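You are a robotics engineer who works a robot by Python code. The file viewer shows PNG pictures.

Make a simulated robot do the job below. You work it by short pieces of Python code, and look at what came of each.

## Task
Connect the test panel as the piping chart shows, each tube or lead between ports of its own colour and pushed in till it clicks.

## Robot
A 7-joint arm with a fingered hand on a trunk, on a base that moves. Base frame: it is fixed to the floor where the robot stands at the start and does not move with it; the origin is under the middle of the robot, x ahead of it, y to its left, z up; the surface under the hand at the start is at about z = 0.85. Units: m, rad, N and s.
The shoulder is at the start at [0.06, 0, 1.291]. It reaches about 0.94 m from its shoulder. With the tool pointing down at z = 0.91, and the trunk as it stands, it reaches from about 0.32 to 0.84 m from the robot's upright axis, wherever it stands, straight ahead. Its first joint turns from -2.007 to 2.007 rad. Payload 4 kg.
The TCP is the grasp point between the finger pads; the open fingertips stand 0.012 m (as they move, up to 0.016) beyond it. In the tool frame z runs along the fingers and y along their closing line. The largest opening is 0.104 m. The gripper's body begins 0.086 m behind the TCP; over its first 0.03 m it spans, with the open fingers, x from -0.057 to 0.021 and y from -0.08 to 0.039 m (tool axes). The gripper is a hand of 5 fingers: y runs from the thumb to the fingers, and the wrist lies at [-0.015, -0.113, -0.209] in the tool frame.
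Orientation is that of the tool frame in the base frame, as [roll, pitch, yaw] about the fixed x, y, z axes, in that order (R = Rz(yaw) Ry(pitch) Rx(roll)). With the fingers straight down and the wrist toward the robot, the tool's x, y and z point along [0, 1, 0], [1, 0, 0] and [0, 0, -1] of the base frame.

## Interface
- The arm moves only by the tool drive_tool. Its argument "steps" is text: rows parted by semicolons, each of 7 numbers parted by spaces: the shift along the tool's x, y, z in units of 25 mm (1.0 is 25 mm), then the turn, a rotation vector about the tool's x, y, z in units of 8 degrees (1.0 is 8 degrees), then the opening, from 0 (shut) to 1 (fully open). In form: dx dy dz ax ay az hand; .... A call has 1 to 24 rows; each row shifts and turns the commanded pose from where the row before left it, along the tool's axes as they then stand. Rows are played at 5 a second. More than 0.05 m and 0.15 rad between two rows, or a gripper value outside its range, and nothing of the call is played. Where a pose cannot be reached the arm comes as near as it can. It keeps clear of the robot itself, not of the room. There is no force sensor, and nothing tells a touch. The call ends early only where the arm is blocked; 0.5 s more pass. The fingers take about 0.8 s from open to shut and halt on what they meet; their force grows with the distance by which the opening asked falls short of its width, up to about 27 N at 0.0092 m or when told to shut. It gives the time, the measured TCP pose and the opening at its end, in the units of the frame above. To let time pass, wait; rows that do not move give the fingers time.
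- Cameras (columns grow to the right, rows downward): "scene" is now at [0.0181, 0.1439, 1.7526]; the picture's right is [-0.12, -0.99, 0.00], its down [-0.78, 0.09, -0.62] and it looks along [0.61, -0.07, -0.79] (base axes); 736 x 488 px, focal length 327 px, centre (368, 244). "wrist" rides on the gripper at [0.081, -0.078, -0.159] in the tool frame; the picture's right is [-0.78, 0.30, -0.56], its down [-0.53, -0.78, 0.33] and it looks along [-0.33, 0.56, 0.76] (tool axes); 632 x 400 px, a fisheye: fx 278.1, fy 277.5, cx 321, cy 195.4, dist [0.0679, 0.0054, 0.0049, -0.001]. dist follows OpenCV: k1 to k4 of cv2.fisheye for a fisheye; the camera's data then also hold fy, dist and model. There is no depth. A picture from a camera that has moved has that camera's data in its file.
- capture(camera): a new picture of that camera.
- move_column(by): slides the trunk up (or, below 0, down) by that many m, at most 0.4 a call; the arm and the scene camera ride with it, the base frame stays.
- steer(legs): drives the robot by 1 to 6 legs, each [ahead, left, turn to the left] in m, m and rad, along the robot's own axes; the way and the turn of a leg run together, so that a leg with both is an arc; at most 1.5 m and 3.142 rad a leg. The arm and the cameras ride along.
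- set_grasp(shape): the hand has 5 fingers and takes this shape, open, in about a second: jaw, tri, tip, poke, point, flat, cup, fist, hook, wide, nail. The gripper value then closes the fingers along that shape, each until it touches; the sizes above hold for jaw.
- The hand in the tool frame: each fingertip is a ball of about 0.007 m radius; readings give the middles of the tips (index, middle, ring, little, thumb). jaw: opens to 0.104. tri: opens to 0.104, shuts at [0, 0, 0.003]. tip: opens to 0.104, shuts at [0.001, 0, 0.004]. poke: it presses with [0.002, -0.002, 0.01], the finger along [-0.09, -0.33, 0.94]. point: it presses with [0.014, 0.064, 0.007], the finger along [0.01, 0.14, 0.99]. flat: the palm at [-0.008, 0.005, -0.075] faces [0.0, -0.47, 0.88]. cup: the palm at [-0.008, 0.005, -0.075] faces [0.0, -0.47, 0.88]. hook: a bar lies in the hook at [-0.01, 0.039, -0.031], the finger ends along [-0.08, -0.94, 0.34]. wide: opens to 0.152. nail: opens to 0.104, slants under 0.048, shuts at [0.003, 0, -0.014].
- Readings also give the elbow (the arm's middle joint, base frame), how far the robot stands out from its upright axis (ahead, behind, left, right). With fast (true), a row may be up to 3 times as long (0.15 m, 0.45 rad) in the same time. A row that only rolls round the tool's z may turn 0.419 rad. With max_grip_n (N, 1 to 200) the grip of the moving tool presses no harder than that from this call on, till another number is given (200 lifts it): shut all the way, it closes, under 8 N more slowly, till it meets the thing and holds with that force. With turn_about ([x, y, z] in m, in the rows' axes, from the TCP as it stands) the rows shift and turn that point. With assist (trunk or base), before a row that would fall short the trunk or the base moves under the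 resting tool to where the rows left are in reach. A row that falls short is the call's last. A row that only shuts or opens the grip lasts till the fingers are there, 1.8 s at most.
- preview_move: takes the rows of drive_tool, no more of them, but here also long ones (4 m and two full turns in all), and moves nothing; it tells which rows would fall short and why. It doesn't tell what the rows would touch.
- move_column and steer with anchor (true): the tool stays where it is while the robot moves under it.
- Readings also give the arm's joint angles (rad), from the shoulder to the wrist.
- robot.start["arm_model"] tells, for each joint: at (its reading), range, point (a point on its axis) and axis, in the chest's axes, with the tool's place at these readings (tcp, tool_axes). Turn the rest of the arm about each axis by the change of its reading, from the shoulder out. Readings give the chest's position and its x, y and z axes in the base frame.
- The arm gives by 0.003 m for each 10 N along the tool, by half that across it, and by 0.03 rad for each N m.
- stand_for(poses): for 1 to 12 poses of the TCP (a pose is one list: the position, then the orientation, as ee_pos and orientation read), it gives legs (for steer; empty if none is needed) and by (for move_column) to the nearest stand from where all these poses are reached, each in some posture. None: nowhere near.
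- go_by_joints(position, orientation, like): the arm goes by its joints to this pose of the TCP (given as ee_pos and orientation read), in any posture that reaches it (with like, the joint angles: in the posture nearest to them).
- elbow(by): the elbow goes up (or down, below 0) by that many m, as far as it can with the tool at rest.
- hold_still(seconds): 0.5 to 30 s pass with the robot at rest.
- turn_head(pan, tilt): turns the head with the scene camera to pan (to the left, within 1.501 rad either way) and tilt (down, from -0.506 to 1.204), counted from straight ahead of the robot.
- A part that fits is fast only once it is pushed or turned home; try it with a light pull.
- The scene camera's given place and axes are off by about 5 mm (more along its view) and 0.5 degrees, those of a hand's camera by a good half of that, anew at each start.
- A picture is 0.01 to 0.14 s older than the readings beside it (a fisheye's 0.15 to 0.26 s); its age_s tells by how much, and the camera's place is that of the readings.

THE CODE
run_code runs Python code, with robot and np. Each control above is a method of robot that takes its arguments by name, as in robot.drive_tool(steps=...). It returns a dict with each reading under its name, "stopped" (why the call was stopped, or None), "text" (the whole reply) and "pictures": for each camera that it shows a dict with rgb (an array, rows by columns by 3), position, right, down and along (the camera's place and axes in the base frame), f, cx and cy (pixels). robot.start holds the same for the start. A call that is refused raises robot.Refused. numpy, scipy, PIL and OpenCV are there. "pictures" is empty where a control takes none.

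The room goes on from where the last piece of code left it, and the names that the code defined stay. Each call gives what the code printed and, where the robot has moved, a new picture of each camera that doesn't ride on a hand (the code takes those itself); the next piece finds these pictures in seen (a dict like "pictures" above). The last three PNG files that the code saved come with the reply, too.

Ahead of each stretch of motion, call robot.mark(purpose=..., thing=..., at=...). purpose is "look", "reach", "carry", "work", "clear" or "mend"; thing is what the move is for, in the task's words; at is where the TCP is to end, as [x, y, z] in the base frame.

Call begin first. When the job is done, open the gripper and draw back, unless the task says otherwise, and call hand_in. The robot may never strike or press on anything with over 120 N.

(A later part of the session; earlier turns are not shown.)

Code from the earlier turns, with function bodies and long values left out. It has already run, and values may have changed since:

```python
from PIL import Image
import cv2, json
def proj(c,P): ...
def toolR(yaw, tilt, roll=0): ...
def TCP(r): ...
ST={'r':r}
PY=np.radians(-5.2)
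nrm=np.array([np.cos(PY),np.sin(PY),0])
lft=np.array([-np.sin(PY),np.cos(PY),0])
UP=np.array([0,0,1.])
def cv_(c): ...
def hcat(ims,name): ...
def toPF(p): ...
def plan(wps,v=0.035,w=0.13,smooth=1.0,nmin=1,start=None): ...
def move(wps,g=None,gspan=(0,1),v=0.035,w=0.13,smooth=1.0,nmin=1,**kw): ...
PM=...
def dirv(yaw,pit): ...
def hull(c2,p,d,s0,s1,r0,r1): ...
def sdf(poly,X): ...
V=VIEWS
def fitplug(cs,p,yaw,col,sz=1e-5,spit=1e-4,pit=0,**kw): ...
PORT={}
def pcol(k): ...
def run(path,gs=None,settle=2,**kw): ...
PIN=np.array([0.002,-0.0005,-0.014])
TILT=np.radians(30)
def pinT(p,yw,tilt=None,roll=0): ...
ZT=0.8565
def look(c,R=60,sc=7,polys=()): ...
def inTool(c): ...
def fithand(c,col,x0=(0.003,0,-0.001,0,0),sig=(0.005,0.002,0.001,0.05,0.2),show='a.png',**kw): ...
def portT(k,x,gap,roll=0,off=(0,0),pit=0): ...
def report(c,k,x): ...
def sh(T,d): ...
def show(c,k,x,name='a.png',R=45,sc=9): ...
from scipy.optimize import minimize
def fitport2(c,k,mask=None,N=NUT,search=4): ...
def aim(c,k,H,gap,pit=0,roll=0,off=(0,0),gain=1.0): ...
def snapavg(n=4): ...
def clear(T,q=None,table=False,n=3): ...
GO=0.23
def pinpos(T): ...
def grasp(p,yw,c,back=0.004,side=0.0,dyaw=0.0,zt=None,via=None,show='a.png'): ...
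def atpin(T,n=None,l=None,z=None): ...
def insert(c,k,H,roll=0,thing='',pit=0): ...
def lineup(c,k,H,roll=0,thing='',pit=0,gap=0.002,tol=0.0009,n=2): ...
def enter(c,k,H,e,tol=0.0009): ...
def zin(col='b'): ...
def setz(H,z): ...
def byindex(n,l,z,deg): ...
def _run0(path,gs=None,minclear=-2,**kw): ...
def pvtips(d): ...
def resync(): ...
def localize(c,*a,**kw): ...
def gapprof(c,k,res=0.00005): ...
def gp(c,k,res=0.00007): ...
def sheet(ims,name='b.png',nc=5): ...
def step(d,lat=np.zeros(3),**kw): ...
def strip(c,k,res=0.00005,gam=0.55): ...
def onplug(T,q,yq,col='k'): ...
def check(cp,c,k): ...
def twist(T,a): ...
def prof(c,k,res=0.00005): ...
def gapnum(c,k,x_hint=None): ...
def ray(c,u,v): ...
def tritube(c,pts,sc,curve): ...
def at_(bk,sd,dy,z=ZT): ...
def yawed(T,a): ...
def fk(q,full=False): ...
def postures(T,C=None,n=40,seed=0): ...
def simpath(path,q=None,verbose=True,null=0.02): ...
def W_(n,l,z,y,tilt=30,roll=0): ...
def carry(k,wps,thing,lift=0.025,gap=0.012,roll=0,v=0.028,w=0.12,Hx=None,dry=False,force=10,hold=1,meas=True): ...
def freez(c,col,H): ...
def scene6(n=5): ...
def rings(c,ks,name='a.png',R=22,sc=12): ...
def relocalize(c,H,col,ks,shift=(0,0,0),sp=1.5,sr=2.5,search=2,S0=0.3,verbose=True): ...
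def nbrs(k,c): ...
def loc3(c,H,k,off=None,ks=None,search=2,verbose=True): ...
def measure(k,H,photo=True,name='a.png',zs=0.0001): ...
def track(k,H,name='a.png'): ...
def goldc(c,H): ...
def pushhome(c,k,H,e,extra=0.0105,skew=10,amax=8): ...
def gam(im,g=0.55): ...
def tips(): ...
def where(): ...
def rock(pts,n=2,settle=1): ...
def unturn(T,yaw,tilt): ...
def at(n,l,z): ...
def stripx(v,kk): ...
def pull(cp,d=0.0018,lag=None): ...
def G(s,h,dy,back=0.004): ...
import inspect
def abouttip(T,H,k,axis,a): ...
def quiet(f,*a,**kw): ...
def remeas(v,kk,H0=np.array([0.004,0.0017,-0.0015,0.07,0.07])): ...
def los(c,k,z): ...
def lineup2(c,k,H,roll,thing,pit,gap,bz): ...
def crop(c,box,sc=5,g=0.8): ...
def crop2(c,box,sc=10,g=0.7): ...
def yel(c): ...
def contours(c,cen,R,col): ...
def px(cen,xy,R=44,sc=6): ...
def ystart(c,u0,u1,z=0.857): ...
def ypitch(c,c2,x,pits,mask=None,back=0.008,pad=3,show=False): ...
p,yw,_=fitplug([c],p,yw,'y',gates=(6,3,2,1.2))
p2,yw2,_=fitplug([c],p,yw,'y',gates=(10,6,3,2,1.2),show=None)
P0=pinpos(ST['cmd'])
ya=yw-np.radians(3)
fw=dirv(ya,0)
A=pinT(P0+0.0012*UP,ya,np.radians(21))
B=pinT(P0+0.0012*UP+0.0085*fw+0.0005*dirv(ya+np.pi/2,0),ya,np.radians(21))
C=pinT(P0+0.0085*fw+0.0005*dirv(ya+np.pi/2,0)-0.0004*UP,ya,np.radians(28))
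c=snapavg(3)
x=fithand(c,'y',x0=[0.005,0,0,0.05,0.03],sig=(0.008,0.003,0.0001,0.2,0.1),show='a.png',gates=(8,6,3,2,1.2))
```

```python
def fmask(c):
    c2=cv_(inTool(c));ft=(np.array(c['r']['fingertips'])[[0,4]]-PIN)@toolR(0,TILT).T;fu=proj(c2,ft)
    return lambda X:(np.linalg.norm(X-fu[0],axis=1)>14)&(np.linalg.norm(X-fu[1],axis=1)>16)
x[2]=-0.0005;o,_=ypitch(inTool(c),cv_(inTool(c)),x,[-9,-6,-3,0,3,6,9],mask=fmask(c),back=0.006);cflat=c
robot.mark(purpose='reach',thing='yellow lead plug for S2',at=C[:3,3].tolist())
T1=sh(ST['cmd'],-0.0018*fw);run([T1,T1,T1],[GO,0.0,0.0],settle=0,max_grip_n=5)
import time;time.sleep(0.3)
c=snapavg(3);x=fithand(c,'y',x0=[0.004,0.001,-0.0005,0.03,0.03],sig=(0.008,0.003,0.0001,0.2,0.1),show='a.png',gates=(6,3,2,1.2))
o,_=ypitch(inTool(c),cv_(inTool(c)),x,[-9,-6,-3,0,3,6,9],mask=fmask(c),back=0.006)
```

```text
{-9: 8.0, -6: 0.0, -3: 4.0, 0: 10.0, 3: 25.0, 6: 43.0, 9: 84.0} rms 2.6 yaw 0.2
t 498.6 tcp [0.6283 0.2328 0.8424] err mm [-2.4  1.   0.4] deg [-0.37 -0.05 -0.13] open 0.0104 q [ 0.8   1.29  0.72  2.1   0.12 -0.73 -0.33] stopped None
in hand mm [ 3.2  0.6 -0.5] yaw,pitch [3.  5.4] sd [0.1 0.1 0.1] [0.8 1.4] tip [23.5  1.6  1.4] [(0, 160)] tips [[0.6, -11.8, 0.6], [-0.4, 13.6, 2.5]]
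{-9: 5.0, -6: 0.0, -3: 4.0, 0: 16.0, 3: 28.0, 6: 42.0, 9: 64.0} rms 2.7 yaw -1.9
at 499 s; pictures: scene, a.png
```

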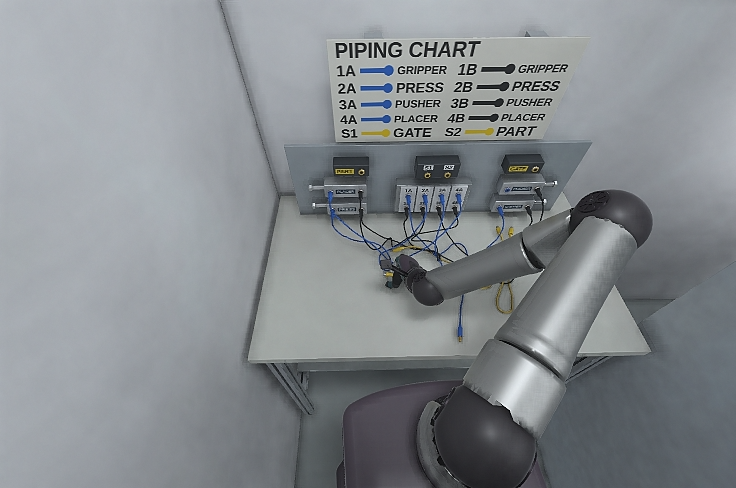

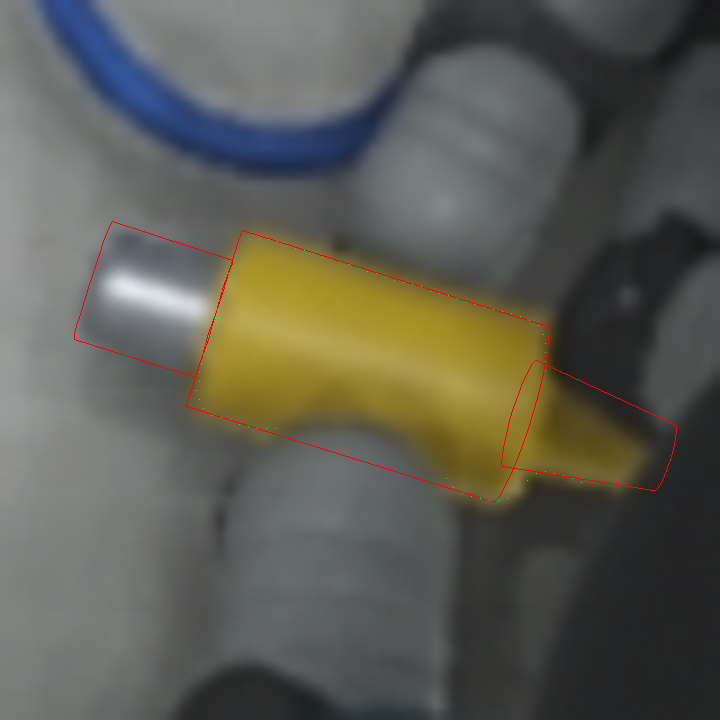

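```python
cflat2=c;k='S2';ROLL=np.radians(0);ST.pop('seenoff',None);H=np.array([0.0035,0.001,-0.0008,np.radians(3),np.radians(3)])
wps=[(W_(0,0,0,55,tilt=29),0.605,0.24,0.945),(W_(0,0,0,18,tilt=28),0.665,0.16,1.035)]
pth=carry(k,wps,'yellow lead plug to S2',lift=0.025,Hx=H,roll=ROLL,w=0.12,force=11,hold=2,dry=True)
qs=simpath(pth)
```

```text
end clear [(6, 'S', 'tIP'), (27, 'chart', 'cam'), (42, 'vbase', 'iDIP')]
[(34, 'S', 'tIP', 16), (55, 'chart', 'cam', 16), (57, 'valve', 'iDIP', 16)] 17
every row is in reach

[0.607 0.28  0.859] [ 0.71  1.21  0.62  2.09  0.05 -0.7  -0.15] dq 0.18 err 0.0000 [(123, 'plug1B', 'iPIP')]
[0.607 0.28  0.868] [ 0.64  1.14  0.55  2.11  0.01 -0.68 -0.01] dq 0.13 err 0.0000 [(121, 'plug1B', 'iPIP')]
[0.607 0.28  0.876] [ 0.58  1.08  0.5   2.12 -0.02 -0.67  0.09] dq 0.10 err 0.0000 [(119, 'plug1B', 'iPIP')]
[0.606 0.274 0.887] [ 0.53  1.02  0.45  2.15 -0.01 -0.69  0.18] dq 0.09 err 0.0000 [(118, 'plug1B', 'iPIP')]
[0.606 0.262 0.908] [ 0.48  0.92  0.4   2.19  0.07 -0.7   0.28] dq 0.09 err 0.0000 [(120, 'plug1B', 'iPIP')]
[0.606 0.248 0.931] [ 0.42  0.82  0.35  2.23  0.16 -0.68  0.36] dq 0.10 err 0.0000 [(124, 'plug1A', 'iPIP')]
[0.611 0.233 0.952] [ 0.34  0.74  0.28  2.24  0.28 -0.65  0.41] dq 0.12 err 0.0000 [(123, 'plug2A', 'iPIP')]
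[0.621 0.219 0.969] [ 0.25  0.67  0.2   2.23  0.43 -0.59  0.43] dq 0.15 err 0.0000 [(118, 'plug2A', 'iPIP')]
[0.632 0.204 0.985] [ 0.13  0.61  0.09  2.2   0.61 -0.52  0.41] dq 0.18 err 0.0000 [(115, 'plug2A', 'iPIP')]
[0.643 0.19  1.002] [ 0.    0.58 -0.05  2.15  0.84 -0.45  0.33] dq 0.23 err 0.0000 [(115, 'plug3A', 'iPIP')]
[0.654 0.175 1.018] [-0.13  0.56 -0.19  2.1   1.14 -0.39  0.16] dq 0.30 err 0.0000 [(115, 'plug2A', 'iDIP')]
[0.668 0.161 1.031] [-0.18  0.56 -0.26  2.03  1.49 -0.39 -0.1 ] dq 0.35 err 0.0000 [(109, 'plug3A', 'iDIP')]
[0.689 0.149 1.04 ] [-0.12  0.59 -0.19  1.92  1.74 -0.48 -0.3 ] dq 0.25 err 0.0000 [(100, 'plug3A', 'iDIP')]
[0.713 0.138 1.045] [-0.03  0.63 -0.08  1.8   1.88 -0.61 -0.41] dq 0.14 err 0.0000 [(89, 'plug3A', 'iDIP')]
[0.738 0.128 1.05 ] [ 0.04  0.69  0.01  1.67  1.96 -0.73 -0.47] dq 0.13 err 0.0000 [(70, 'S', 'iDIP')]
[0.761 0.12  1.052] [ 0.1   0.75  0.08  1.54  2.   -0.84 -0.51] dq 0.13 err 0.0000 [(46, 'S', 'tIP')]
[0.773 0.12  1.051] [ 0.13  0.78  0.13  1.49  1.98 -0.87 -0.52] dq 0.05 err 0.0000 [(34, 'S', 'tIP')]
at 499 s; pictures: scene
```

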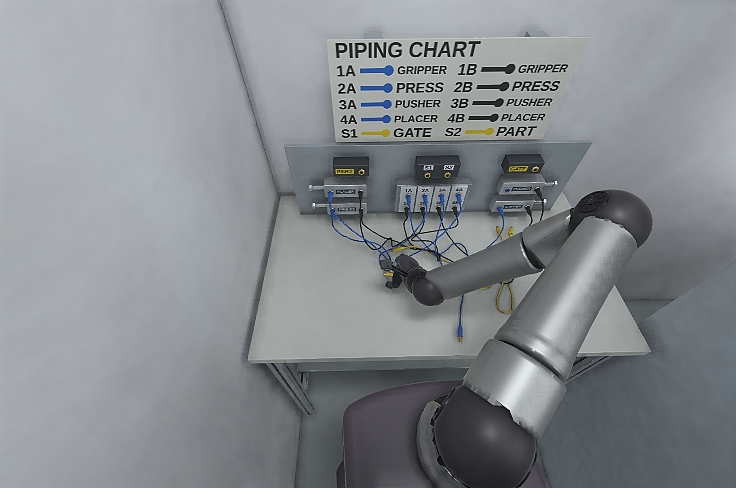

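```python
carry(k,wps,'yellow lead plug to S2',lift=0.025,Hx=H,roll=ROLL,w=0.12,force=11,hold=2,meas=False)
c=snapavg(6);x=fithand(c,'y',x0=H,sig=(0.005,0.003,0.0001,0.2,0.15),show=None,gates=(6,3,2,1.2))
o,_=ypitch(inTool(c),cv_(inTool(c)),x,[-9,-6,-3,0,3,6,9,12],mask=fmask(c),back=0.006)
loc3(c,x,k);e=report(c,k,x);show(c,k,x,'a.png');print(where());crop(c,(100,0,560,400),3).save('b.png')
```

```text
end clear [(6, 'S', 'tIP'), (27, 'chart', 'cam'), (42, 'vbase', 'iDIP')]
[(34, 'S', 'tIP', 16), (55, 'chart', 'cam', 16), (57, 'valve', 'iDIP', 16)] 17
every row is in reach

t 502.9 tcp [0.7848 0.0534 1.0382] err mm [0.  1.3 0.9] deg [-0.18  0.04  0.11] open 0.0071 q [ 0.56  0.96  0.83  1.5   1.52 -1.25 -0.44] stopped None
in hand mm [ 3.2  1.2 -0.8] yaw,pitch [5.4 4. ] sd [0.1 0.1 0.1] [2.1 4.6] tip [23.4  3.1  0.6] [(0, 155)] tips [[2.3, -10.8, -0.5], [0.3, 12.9, 1.2]]
{-9: 121.0, -6: 43.0, -3: 15.0, 0: 13.0, 3: 13.0, 6: 2.0, 9: 0.0, 12: 7.0} rms 7.3 yaw 10.3
loc [ 0.7 -0.3  0.5  0.5  1.6  0.4] {'S2': ([0.1, 5.0], 0.45), 'S1': ([-0.1, -0.2], 0.53)}
tip rel. port (n,l,z) mm [-14.6   2.1   0.8] dir yaw,pitch [2.3 0.9] seen-cmd [-2.2  0.9  0.4] [-0.19  0.09 -0.03]
('read', [-36.5, 0.5, 1.9], 'cmd', [-36.4, -0.8, 1.0], 'tips', [[2.3, -10.8, -0.5], [0.3, 12.9, 1.2]])
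at 503 s; pictures: scene, a.png, b.png
```

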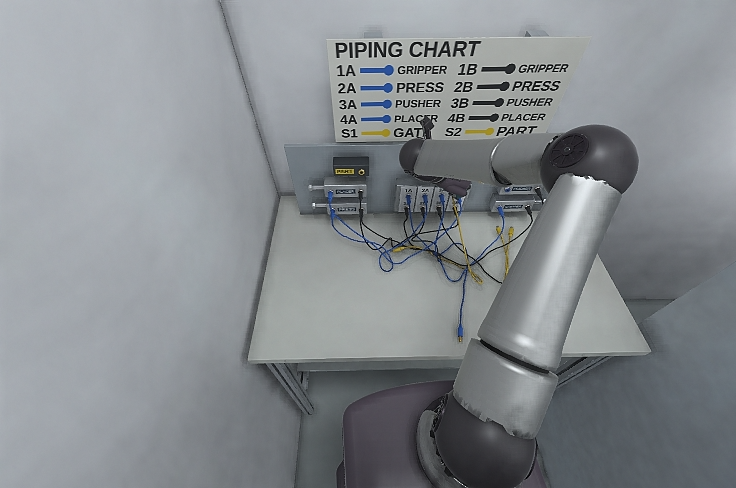

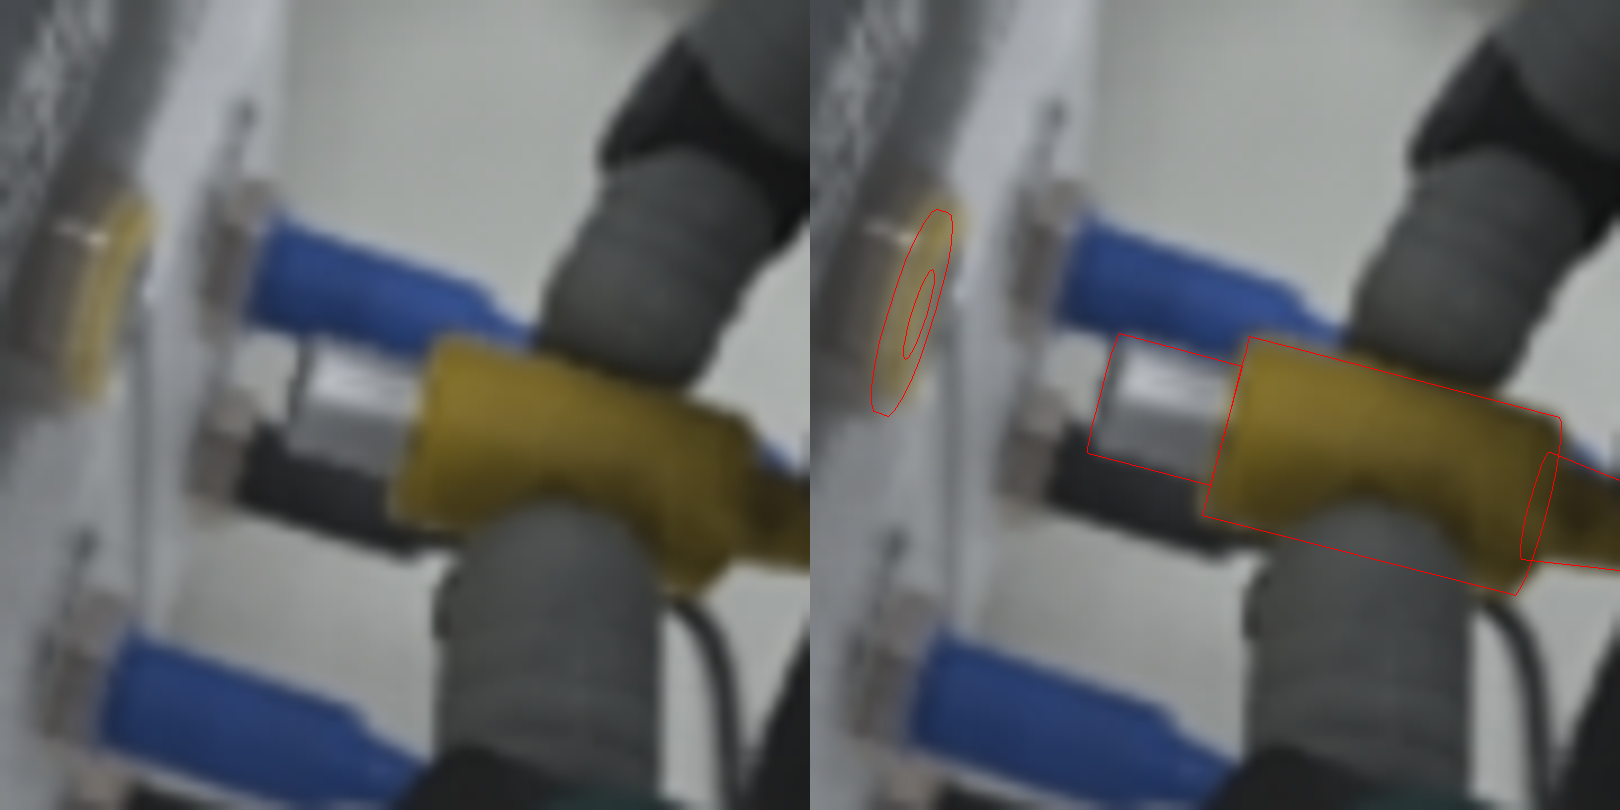

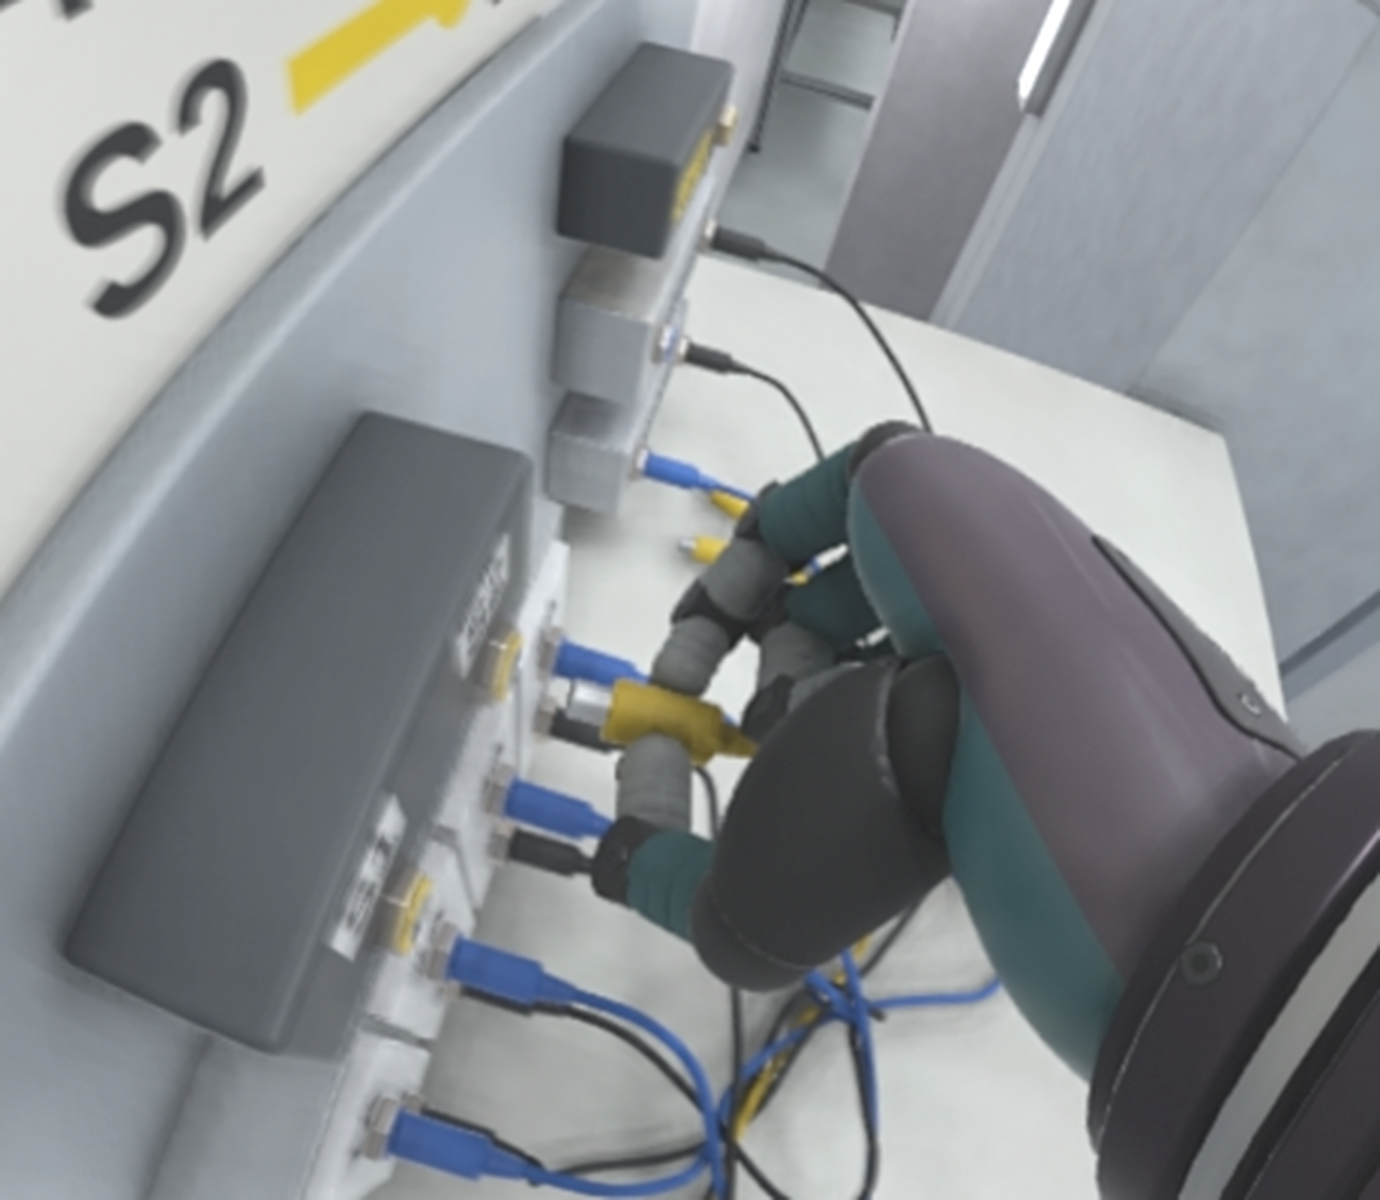

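```python
def yring(c,k,mask=None,search=4):
    c2=cv_(c);P=PORT[k];h=hull(c2,P,nrm,-0.0004,0.0004,0.0077,0.0077);lo=(h.min(0)-search-6).astype(int);hi=(h.max(0)+search+7).astype(int);S=6
    if (lo<-8).any() or hi[0]>640 or hi[1]>408:return None
    I=np.array(Image.fromarray(c['rgb']).crop((*lo,*hi))).astype(np.float32);Y=(I[...,0]+I[...,1])/2-I[...,2];hh,w=Y.shape
    def fill(polys):
        a=np.zeros((hh*S,w*S),np.uint8)
        for Pq,val in polys:cv2.fillConvexPoly(a,np.round(((Pq-lo+.5)*S-.5)*16).astype(np.int32),val,shift=4)
        return a
    idm=fill([(h,1),(hull(c2,P,nrm,-0.0004,-0.0004,0.0077,0.0077),2),(hull(c2,P,nrm,-0.0004,-0.0004,0.0048,0.0048),0)])
    Bm=[cv2.GaussianBlur((idm==i).astype(np.float32),(0,0),1.25*S) for i in (1,2)]
    X=np.stack(np.meshgrid(np.arange(w),np.arange(hh)),-1).reshape(-1,2).astype(float);valid=(I.reshape(-1,3).sum(1)>3)&(sdf(h-lo,X)<search+2.5)&(Y.ravel()>-25)
    if mask is not None:valid&=mask(X+lo)
    if valid.sum()<80:return None
    Xk=X[valid];T=Y.ravel()[valid];g=(Xk-Xk.mean(0))/10
    def cost(s):
        q=((Xk-s+.5)*S-.5).astype(np.float32);A=np.hstack([cv2.remap(b,q[:,:1].copy(),q[:,1:].copy(),cv2.INTER_LINEAR) for b in Bm]).astype(float)
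        A=np.c_[A[:,0]+0.6*A[:,1],np.ones(len(T)),g];co=np.linalg.lstsq(A,T,rcond=None)[0];r=T-A@co;return (np.mean(np.log1p((r/10)**2)) if co[0]>0 else 9),np.sqrt(np.mean(r**2))
    gr=np.arange(-search,search+.1,1.);s=np.array(min((cost(np.array([a,b]))[0],a,b) for a in gr for b in gr)[1:])
    s=minimize(lambda s:cost(s)[0],s,method='Nelder-Mead',options=dict(xatol=0.03,fatol=1e-4,initial_simplex=s+np.array([[0,0],[.5,0],[0,.5]]))).x
    return proj(c2,P)+s,s,cost(s),[h+s]
_fp2=fitport2
def fitport2(c,k,mask=None,N=None,search=4):
    return yring(c,k,mask,search) if pcol(k)=='y' else _fp2(c,k,mask,search=search)
loc3(c,x,k);e=report(c,k,x);show(c,k,x,'a.png')
sheet([strip(c,'S2',gam=0.8),strip(c,'S1',gam=0.8)],'b.png',2)
```

```text
loc [ 0.1  0.6  0.3 -1.   0.3 -0.3] {'S2': ([-0.0, 0.1], 0.18), 'S1': ([0.1, -0.2], 0.28)}
tip rel. port (n,l,z) mm [-13.9   2.9   0.2] dir yaw,pitch [2.4 0.9] seen-cmd [-1.6  1.7 -0.1] [-0.09  0.06  0.03]
at 503 s; pictures: a.png, b.png
```

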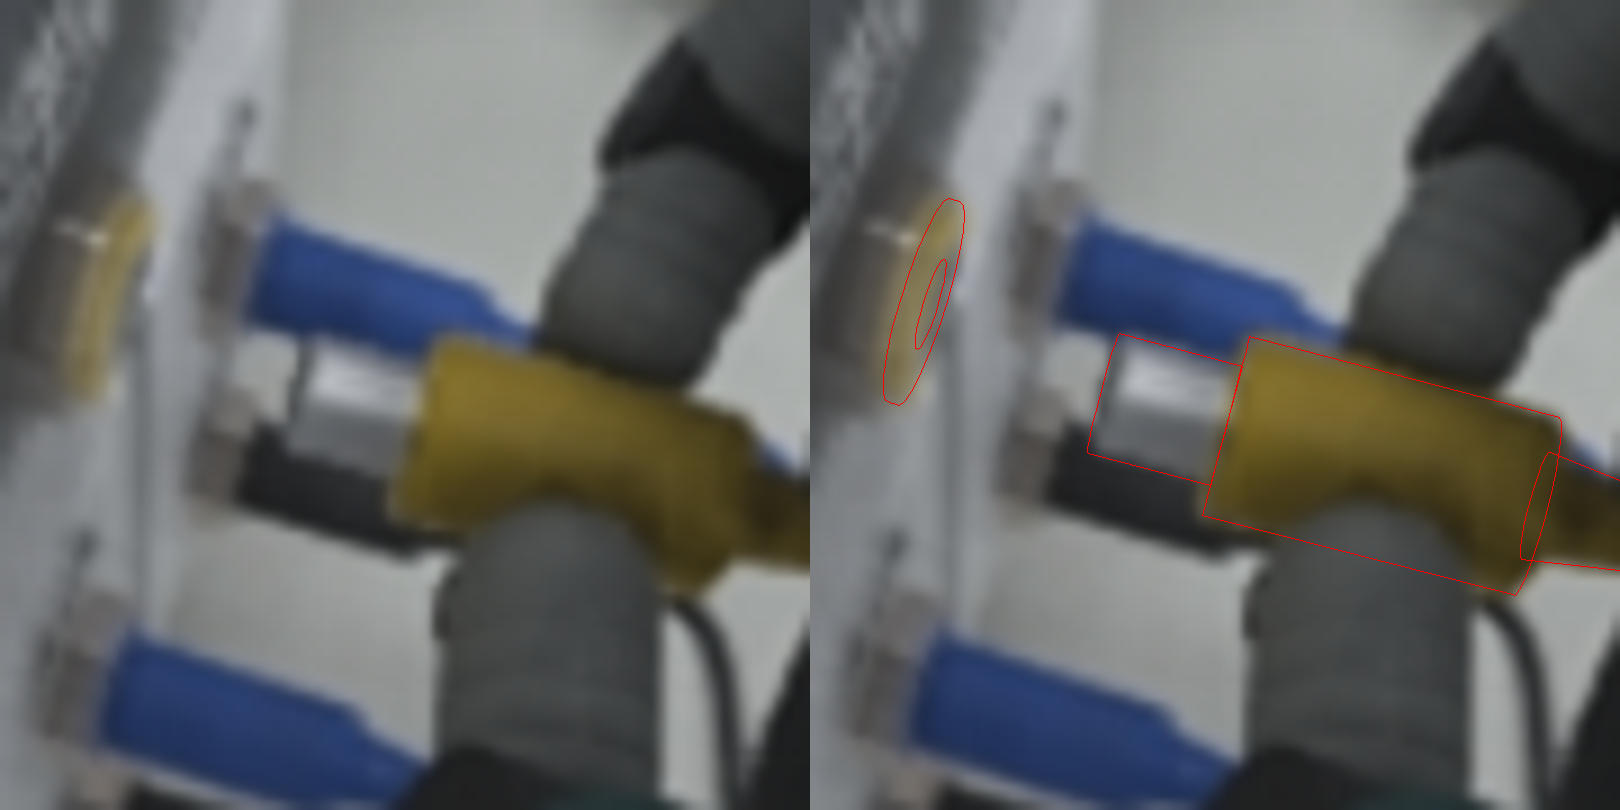

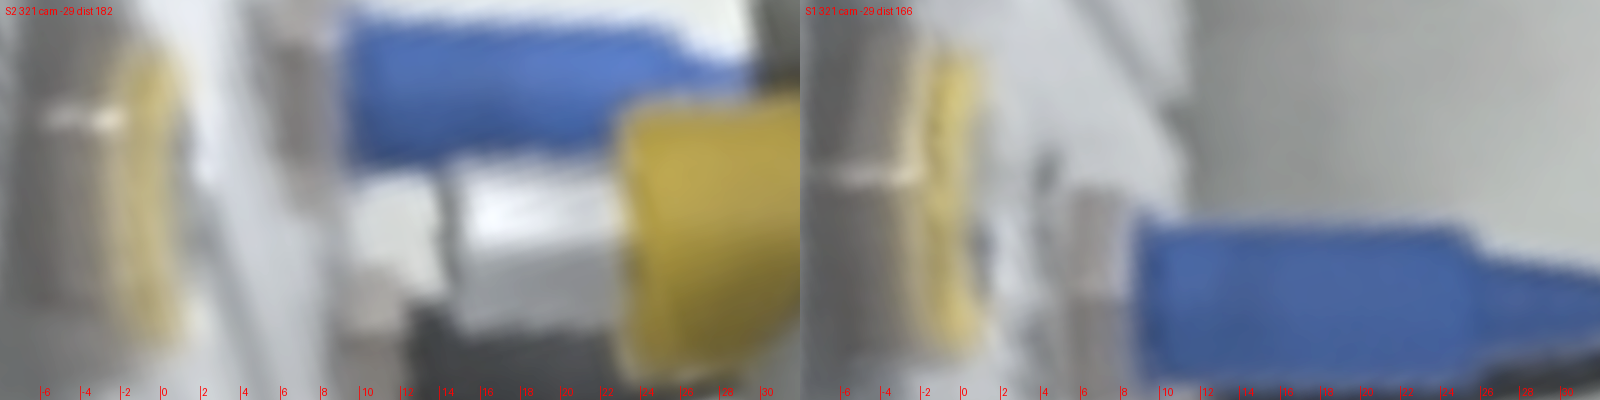

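```python
src=inspect.getsource(yring).replace('0.6*A[:,1]','0.15*A[:,1]');exec(src)
PM['y']['rt']=0.0043
loc3(c,x,k);e=report(c,k,x);H=x.copy()
def lineup3(c,k,H,roll,thing,pit,gap,bz):
    b=los(c,k,bz);T1=aim(c,k,H,gap,roll=roll,pit=pit,off=b[1:]);print('bias',np.round(b*1e3,1),'clear',clear(portT(k,H,-0.016,roll=roll,pit=pit)))
    robot.mark(purpose='work',thing=thing,at=sh(T1,0.012*nrm)[:3,3].tolist())
    move([T1],v=0.006,w=0.04)
    c,H,e=track(k,H);print('less bias',np.round((e-b)*1e3,1),where());return c,H,e,b
c,H,e,b=lineup3(c,k,H,ROLL,'yellow lead plug into S2',np.radians(0.5),0.0008,0.0009)
o,_=ypitch(inTool(c),cv_(inTool(c)),H,[-9,-6,-3,0,3,6,9,12],mask=fmask(c),back=0.006);strip(c,k,gam=0.8).save('b.png')
```

```text
loc [ 0.1  0.3  0.4 -0.5  0.3 -0.2] {'S2': ([-0.0, 0.1], 0.18), 'S1': ([0.1, -0.2], 0.28)}
tip rel. port (n,l,z) mm [-13.5   2.9   0.1] dir yaw,pitch [2.4 0.9] seen-cmd [-1.2  1.8 -0.3] [-0.11  0.05  0.03]
bias [0.  0.4 0.9] clear [(4, 'S', 'tIP'), (22, 'chart', 'cam'), (42, 'vbase', 'tIP')]
t 504.3 tcp [0.7948 0.0501 1.038 ] err mm [-1.1  0.7 -0.3] deg [-0.24 -0.11 -0.27] open 0.0071 q [ 0.54  0.99  0.84  1.42  1.53 -1.3  -0.46] stopped None
in hand mm [ 3.1  1.2 -0.8] yaw,pitch [4.8 4. ] sd [0.1 0.1 0.1] [0.5 0.2] tip [23.4  2.9  0.6] [(0, 145)] tips [[2.3, -10.8, -0.5], [0.3, 12.9, 1.2]]
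loc [ 0.1  0.1  0.2 -0.  -0.1 -0.4] {'S2': ([-0.1, 0.0], 0.14), 'S1': ([0.2, -0.0], 0.11)}
tip rel. port (n,l,z) mm [-1.9 -0.2  1. ] dir yaw,pitch [-0.7  0.6] seen-cmd [-0.9  1.4 -0.2] [-0.16 -0.09 -0.11]
less bias [-1.9 -0.6  0.1] ('read', [-26.1, -1.7, 1.7], 'cmd', [-24.9, -2.3, 2.0], 'tips', [[2.3, -10.8, -0.5], [0.3, 12.9, 1.2]])
{-9: 13.0, -6: 0.0, -3: 2.0, 0: 13.0, 3: 24.0, 6: 21.0, 9: 14.0, 12: 19.0} rms 4.3 yaw 0.1
at 504 s; pictures: scene, a.png, b.png
```

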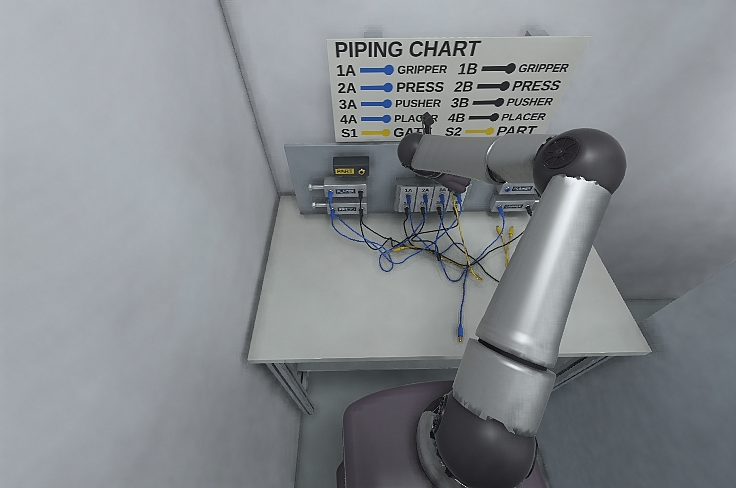

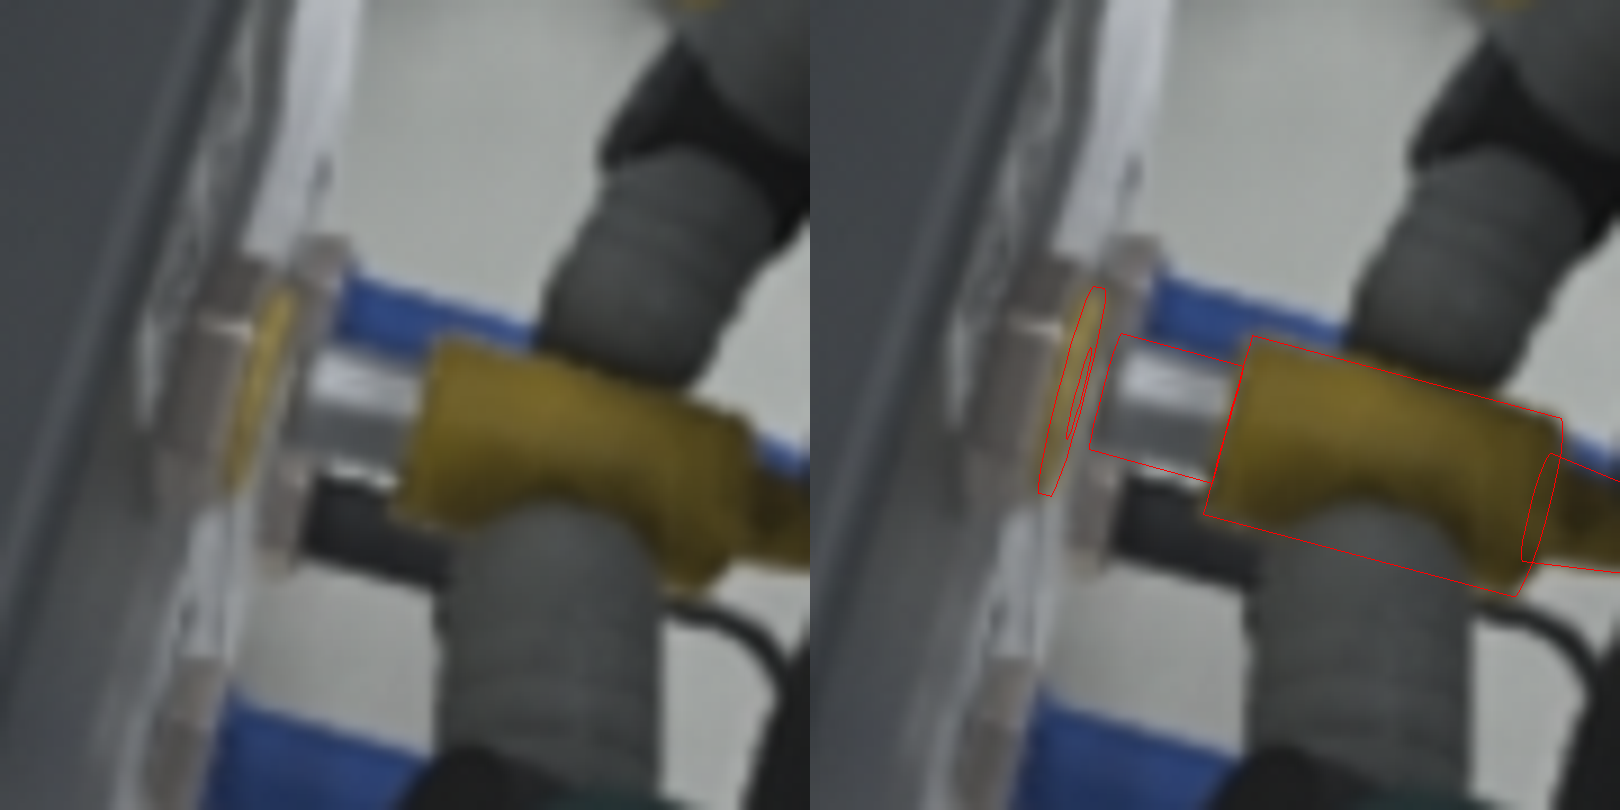

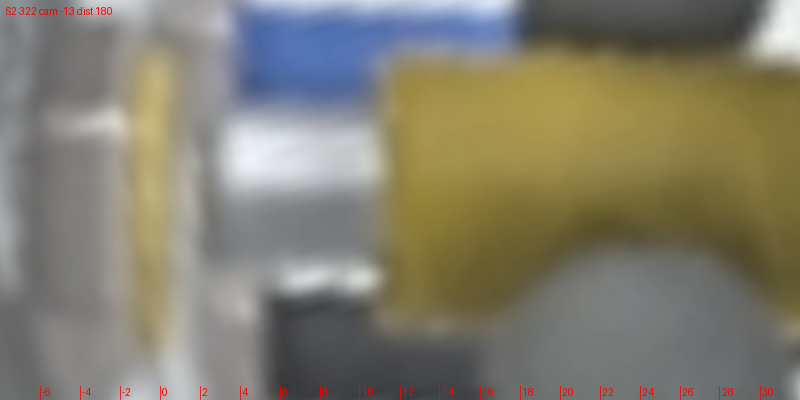

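```python
Ta=sh(ST['cmd'],0.0007*lft+0.0003*nrm)
run([Ta]+plan([sh(Ta,0.0045*nrm)],v=0.002,start=Ta),minclear=-9)
c,H2,e=track(k,H);print(where());strip(c,k,gam=0.8).save('b.png')
```

```text
t 506.1 tcp [0.7989 0.0506 1.0379] err mm [-1.9  0.9 -0.4] deg [-0.24 -0.11 -0.27] open 0.0072 q [ 0.53  1.    0.84  1.4   1.54 -1.3  -0.46] stopped None
in hand mm [ 1.7  0.9 -0.8] yaw,pitch [3.5 4. ] sd [0.1 0.1 0.1] [0.6 0.2] tip [22.   2.1  0.6] [(0, 137)] tips [[2.3, -10.8, -0.5], [-0.2, 11.8, 0.5]]
loc [ 0.5  0.6  0.7 -1.1  1.3  0.3] {'S2': ([0.1, 0.2], 0.15), 'S1': ([-0.1, -0.9], 0.15)}
tip rel. port (n,l,z) mm [-0.1 -0.1  0.3] dir yaw,pitch [-2.1  0.5] seen-cmd [-2.6  1.6 -1. ] [-0.1  -0.01 -0.23]
('read', [-22.1, -0.8, 1.6], 'cmd', [-20.1, -1.6, 2.0], 'tips', [[2.3, -10.8, -0.5], [-0.2, 11.8, 0.5]])
at 506 s; pictures: scene, a.png, b.png
```

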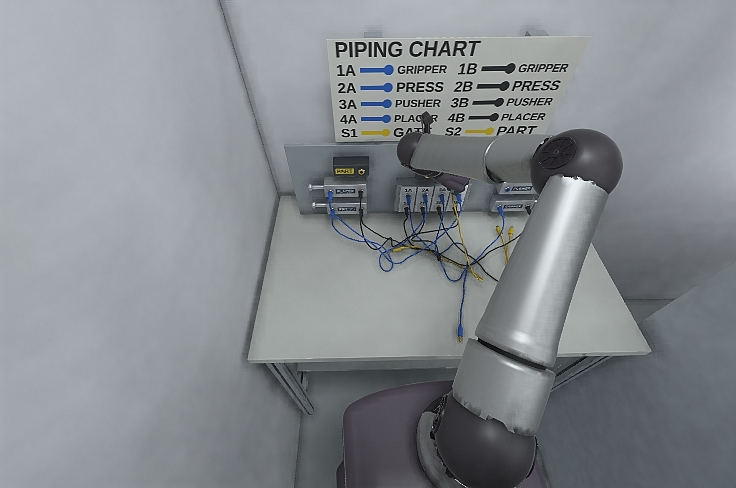

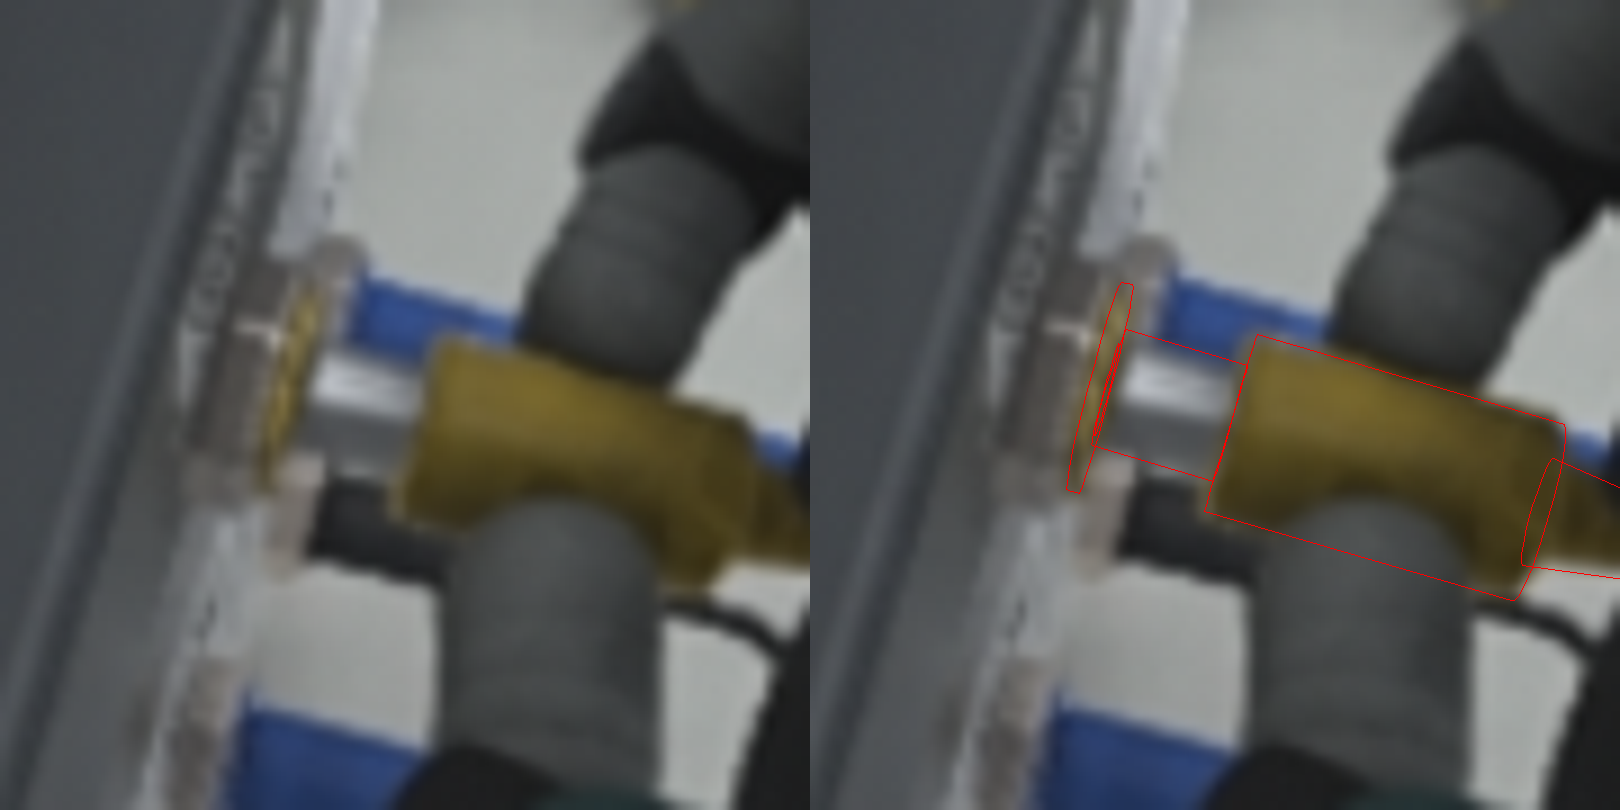

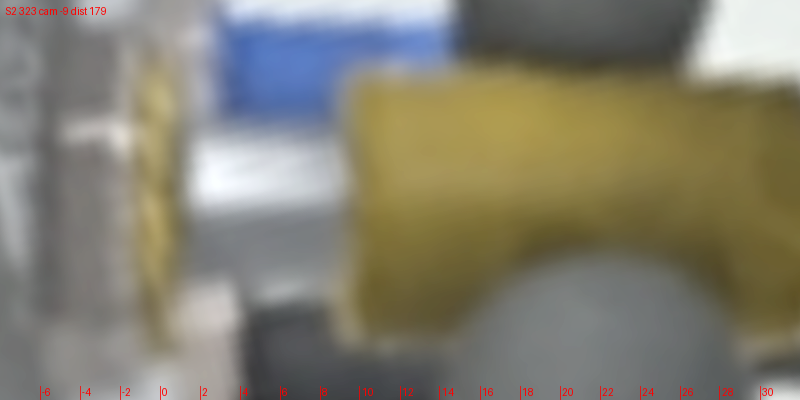

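```python
def frontedge(c,x,show=True):
    c2=cv_(inTool(c));d=dirv(x[3],x[4]);m=PM['y'];pf=x[:3]+m['hb']*d;v=c2['position']-pf;s=np.cross(v,d);s/=np.linalg.norm(s)
    u=np.cross(s,v);u/=np.linalg.norm(u);u*=np.sign(u@d)
    A=np.arange(-0.004,0.004,0.0001);Wd=np.arange(-0.008,0.0081,0.0001);P=pf+A[None,:,None]*(-u)+Wd[:,None,None]*s
    uv=proj(c2,P.reshape(-1,3)).reshape(len(Wd),len(A),2).astype(np.float32)
    I=cv2.remap(c['rgb'].astype(np.float32),uv[...,0],uv[...,1],cv2.INTER_CUBIC);Y=(I[...,0]+I[...,1])/2-I[...,2]
    ed=[]
    for w in np.arange(-5,5.1,1):
        i=np.argmin(np.abs(Wd-w/1000));r=Y[i-4:i+5].mean(0);hi=r[-15:].mean();lo=r[:12].mean();ed.append(A[0]+0.0001*(np.clip((hi-r)/(hi-lo),-0.2,1.2).sum()-.5))
    ed=np.array(ed)*1000;ang=np.degrees(np.arcsin(v@d/np.linalg.norm(v)))-np.degrees(x[4])
    sag=ed[4:7].mean()-(ed[0]+ed[-1])/2
    print(c['id'],'view angle at pitch 0: %.1f'%ang,np.round(ed,2),'sag %.2f'%sag)
    return Image.fromarray(np.clip(255*(I/190).clip(0,1)**0.8,0,255).astype(np.uint8)).resize((320,644)),sag,ang
byid={v['id']:v for v in V};ims=[]
for cc_,xx in [(cflat,[0.0023,0.0007,-0.0005,0.03,0.035]),(cflat2,[0.0032,0.0006,-0.0005,0.025,0.035]),(byid[321],H),(byid[322],H),(byid[323],H2)]:
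    ims.append(frontedge(cc_,np.array(xx))[0])
hcat(ims,'a.png')
```

```text
319 view angle at pitch 0: -5.0 [-0.65 -0.82 -0.99 -1.02 -1.03 -1.02 -0.87 -0.76 -0.65 -0.5  -0.41] sag -0.44
320 view angle at pitch 0: -5.4 [ 0.01 -0.18 -0.3  -0.34 -0.36 -0.3  -0.25 -0.25 -0.18 -0.06  0.04] sag -0.33
321 view angle at pitch 0: -4.2 [-0.46 -0.48 -0.4  -0.4  -0.45 -0.33 -0.21 -0.31 -0.61 -0.91 -0.94] sag 0.37
322 view angle at pitch 0: -4.2 [-0.51 -0.47 -0.23 -0.16 -0.18 -0.27 -0.36 -0.5  -0.5  -0.51 -0.6 ] sag 0.29
323 view angle at pitch 0: -4.3 [-0.69 -0.59 -0.26 -0.12 -0.1  -0.13 -0.17 -0.27 -0.47 -0.9  -1.34] sag 0.88
at 506 s; pictures: a.png
```

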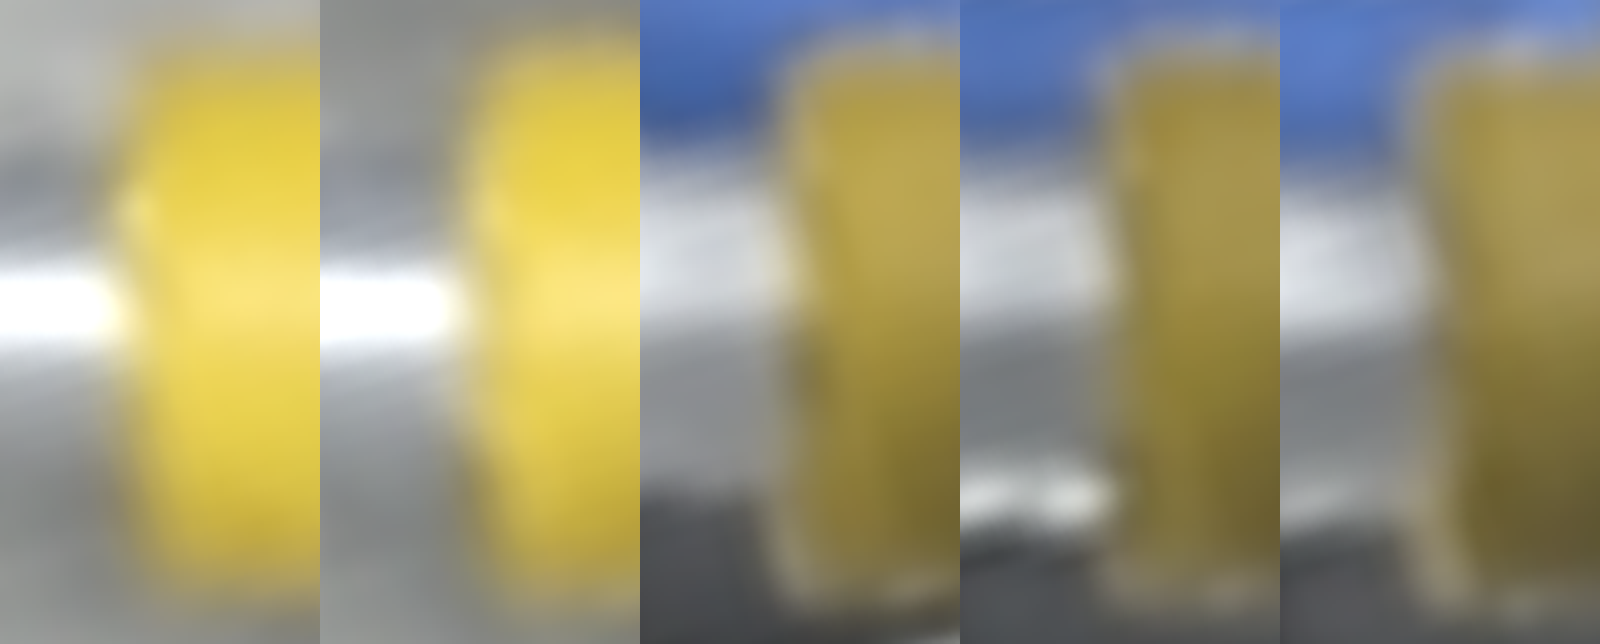

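```python
def ymeasure(k,H,n=6,name='a.png'):
    c=snapavg(n);x=np.array(H,float)
    for it in range(2):
        z=x[2];x=quiet(fithand,c,'y',x0=x,sig=(0.005,0.003,0.0001,0.2,0.003),show=None,gates=(6,3,2,1.2));x[2]=z
        im,sag,ang=quiet(frontedge,c,x)
        th=(sag+0.15)/0.15 if sag>-0.15 else (sag+0.15)/0.06;pit=np.radians(th-ang);dp=pit-x[4];x[4]=pit;x[3]+=0.47*dp
    x=fithand(c,'y',x0=x,sig=(0.005,0.003,0.0001,0.2,0.003),show=None,gates=(3,2,1.2));x[2]=z
    print('sag %.2f pitch %.1f'%(sag,np.degrees(pit)))
    loc3(c,x,k);e=report(c,k,x);show(c,k,x,name);strip(c,k,gam=0.8).save('b.png');print(where());return c,x,e
robot.mark(purpose='mend',thing='yellow lead plug into S2',at=sh(ST['cmd'],-0.0045*nrm-0.002*UP)[:3,3].tolist())
Ta=sh(ST['cmd'],-0.0045*nrm);Tb=sh(Ta,-0.0018*UP-0.0005*lft)
move([Ta,Tb],v=0.004,smooth=0.3,minclear=-9)
c,H,e=ymeasure(k,H)
```

```text
t 507.3 tcp [0.7958 0.0506 1.0364] err mm [-0.5  1.  -0.1] deg [-0.24 -0.11 -0.27] open 0.0068 q [ 0.54  0.99  0.84  1.42  1.53 -1.3  -0.45] stopped None
in hand mm [ 2.4  0.9 -0.8] yaw,pitch [4.8 8.5] sd [0.1 0.1 0.1] [0.5 0.2] tip [22.5  2.6  2.2] [(0, 145)] tips [[2.3, -10.8, -0.5], [0.5, 12.1, 1.1]]
sag 0.48 pitch 8.5
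loc [-0.3 -0.2  0.   0.4 -0.7  0. ] {'S2': ([-0.0, -0.0], 0.16), 'S1': ([0.0, -0.0], 0.14)}
tip rel. port (n,l,z) mm [-2.2  0.   0.7] dir yaw,pitch [-0.6  5.2] seen-cmd [-0.9  1.6 -0.4] [-0.16 -0.14 -0.12]
('read', [-25.2, -1.1, 0.1], 'cmd', [-24.6, -2.1, 0.2], 'tips', [[2.3, -10.8, -0.5], [0.5, 12.1, 1.1]])
at 507 s; pictures: scene, a.png, b.png
```

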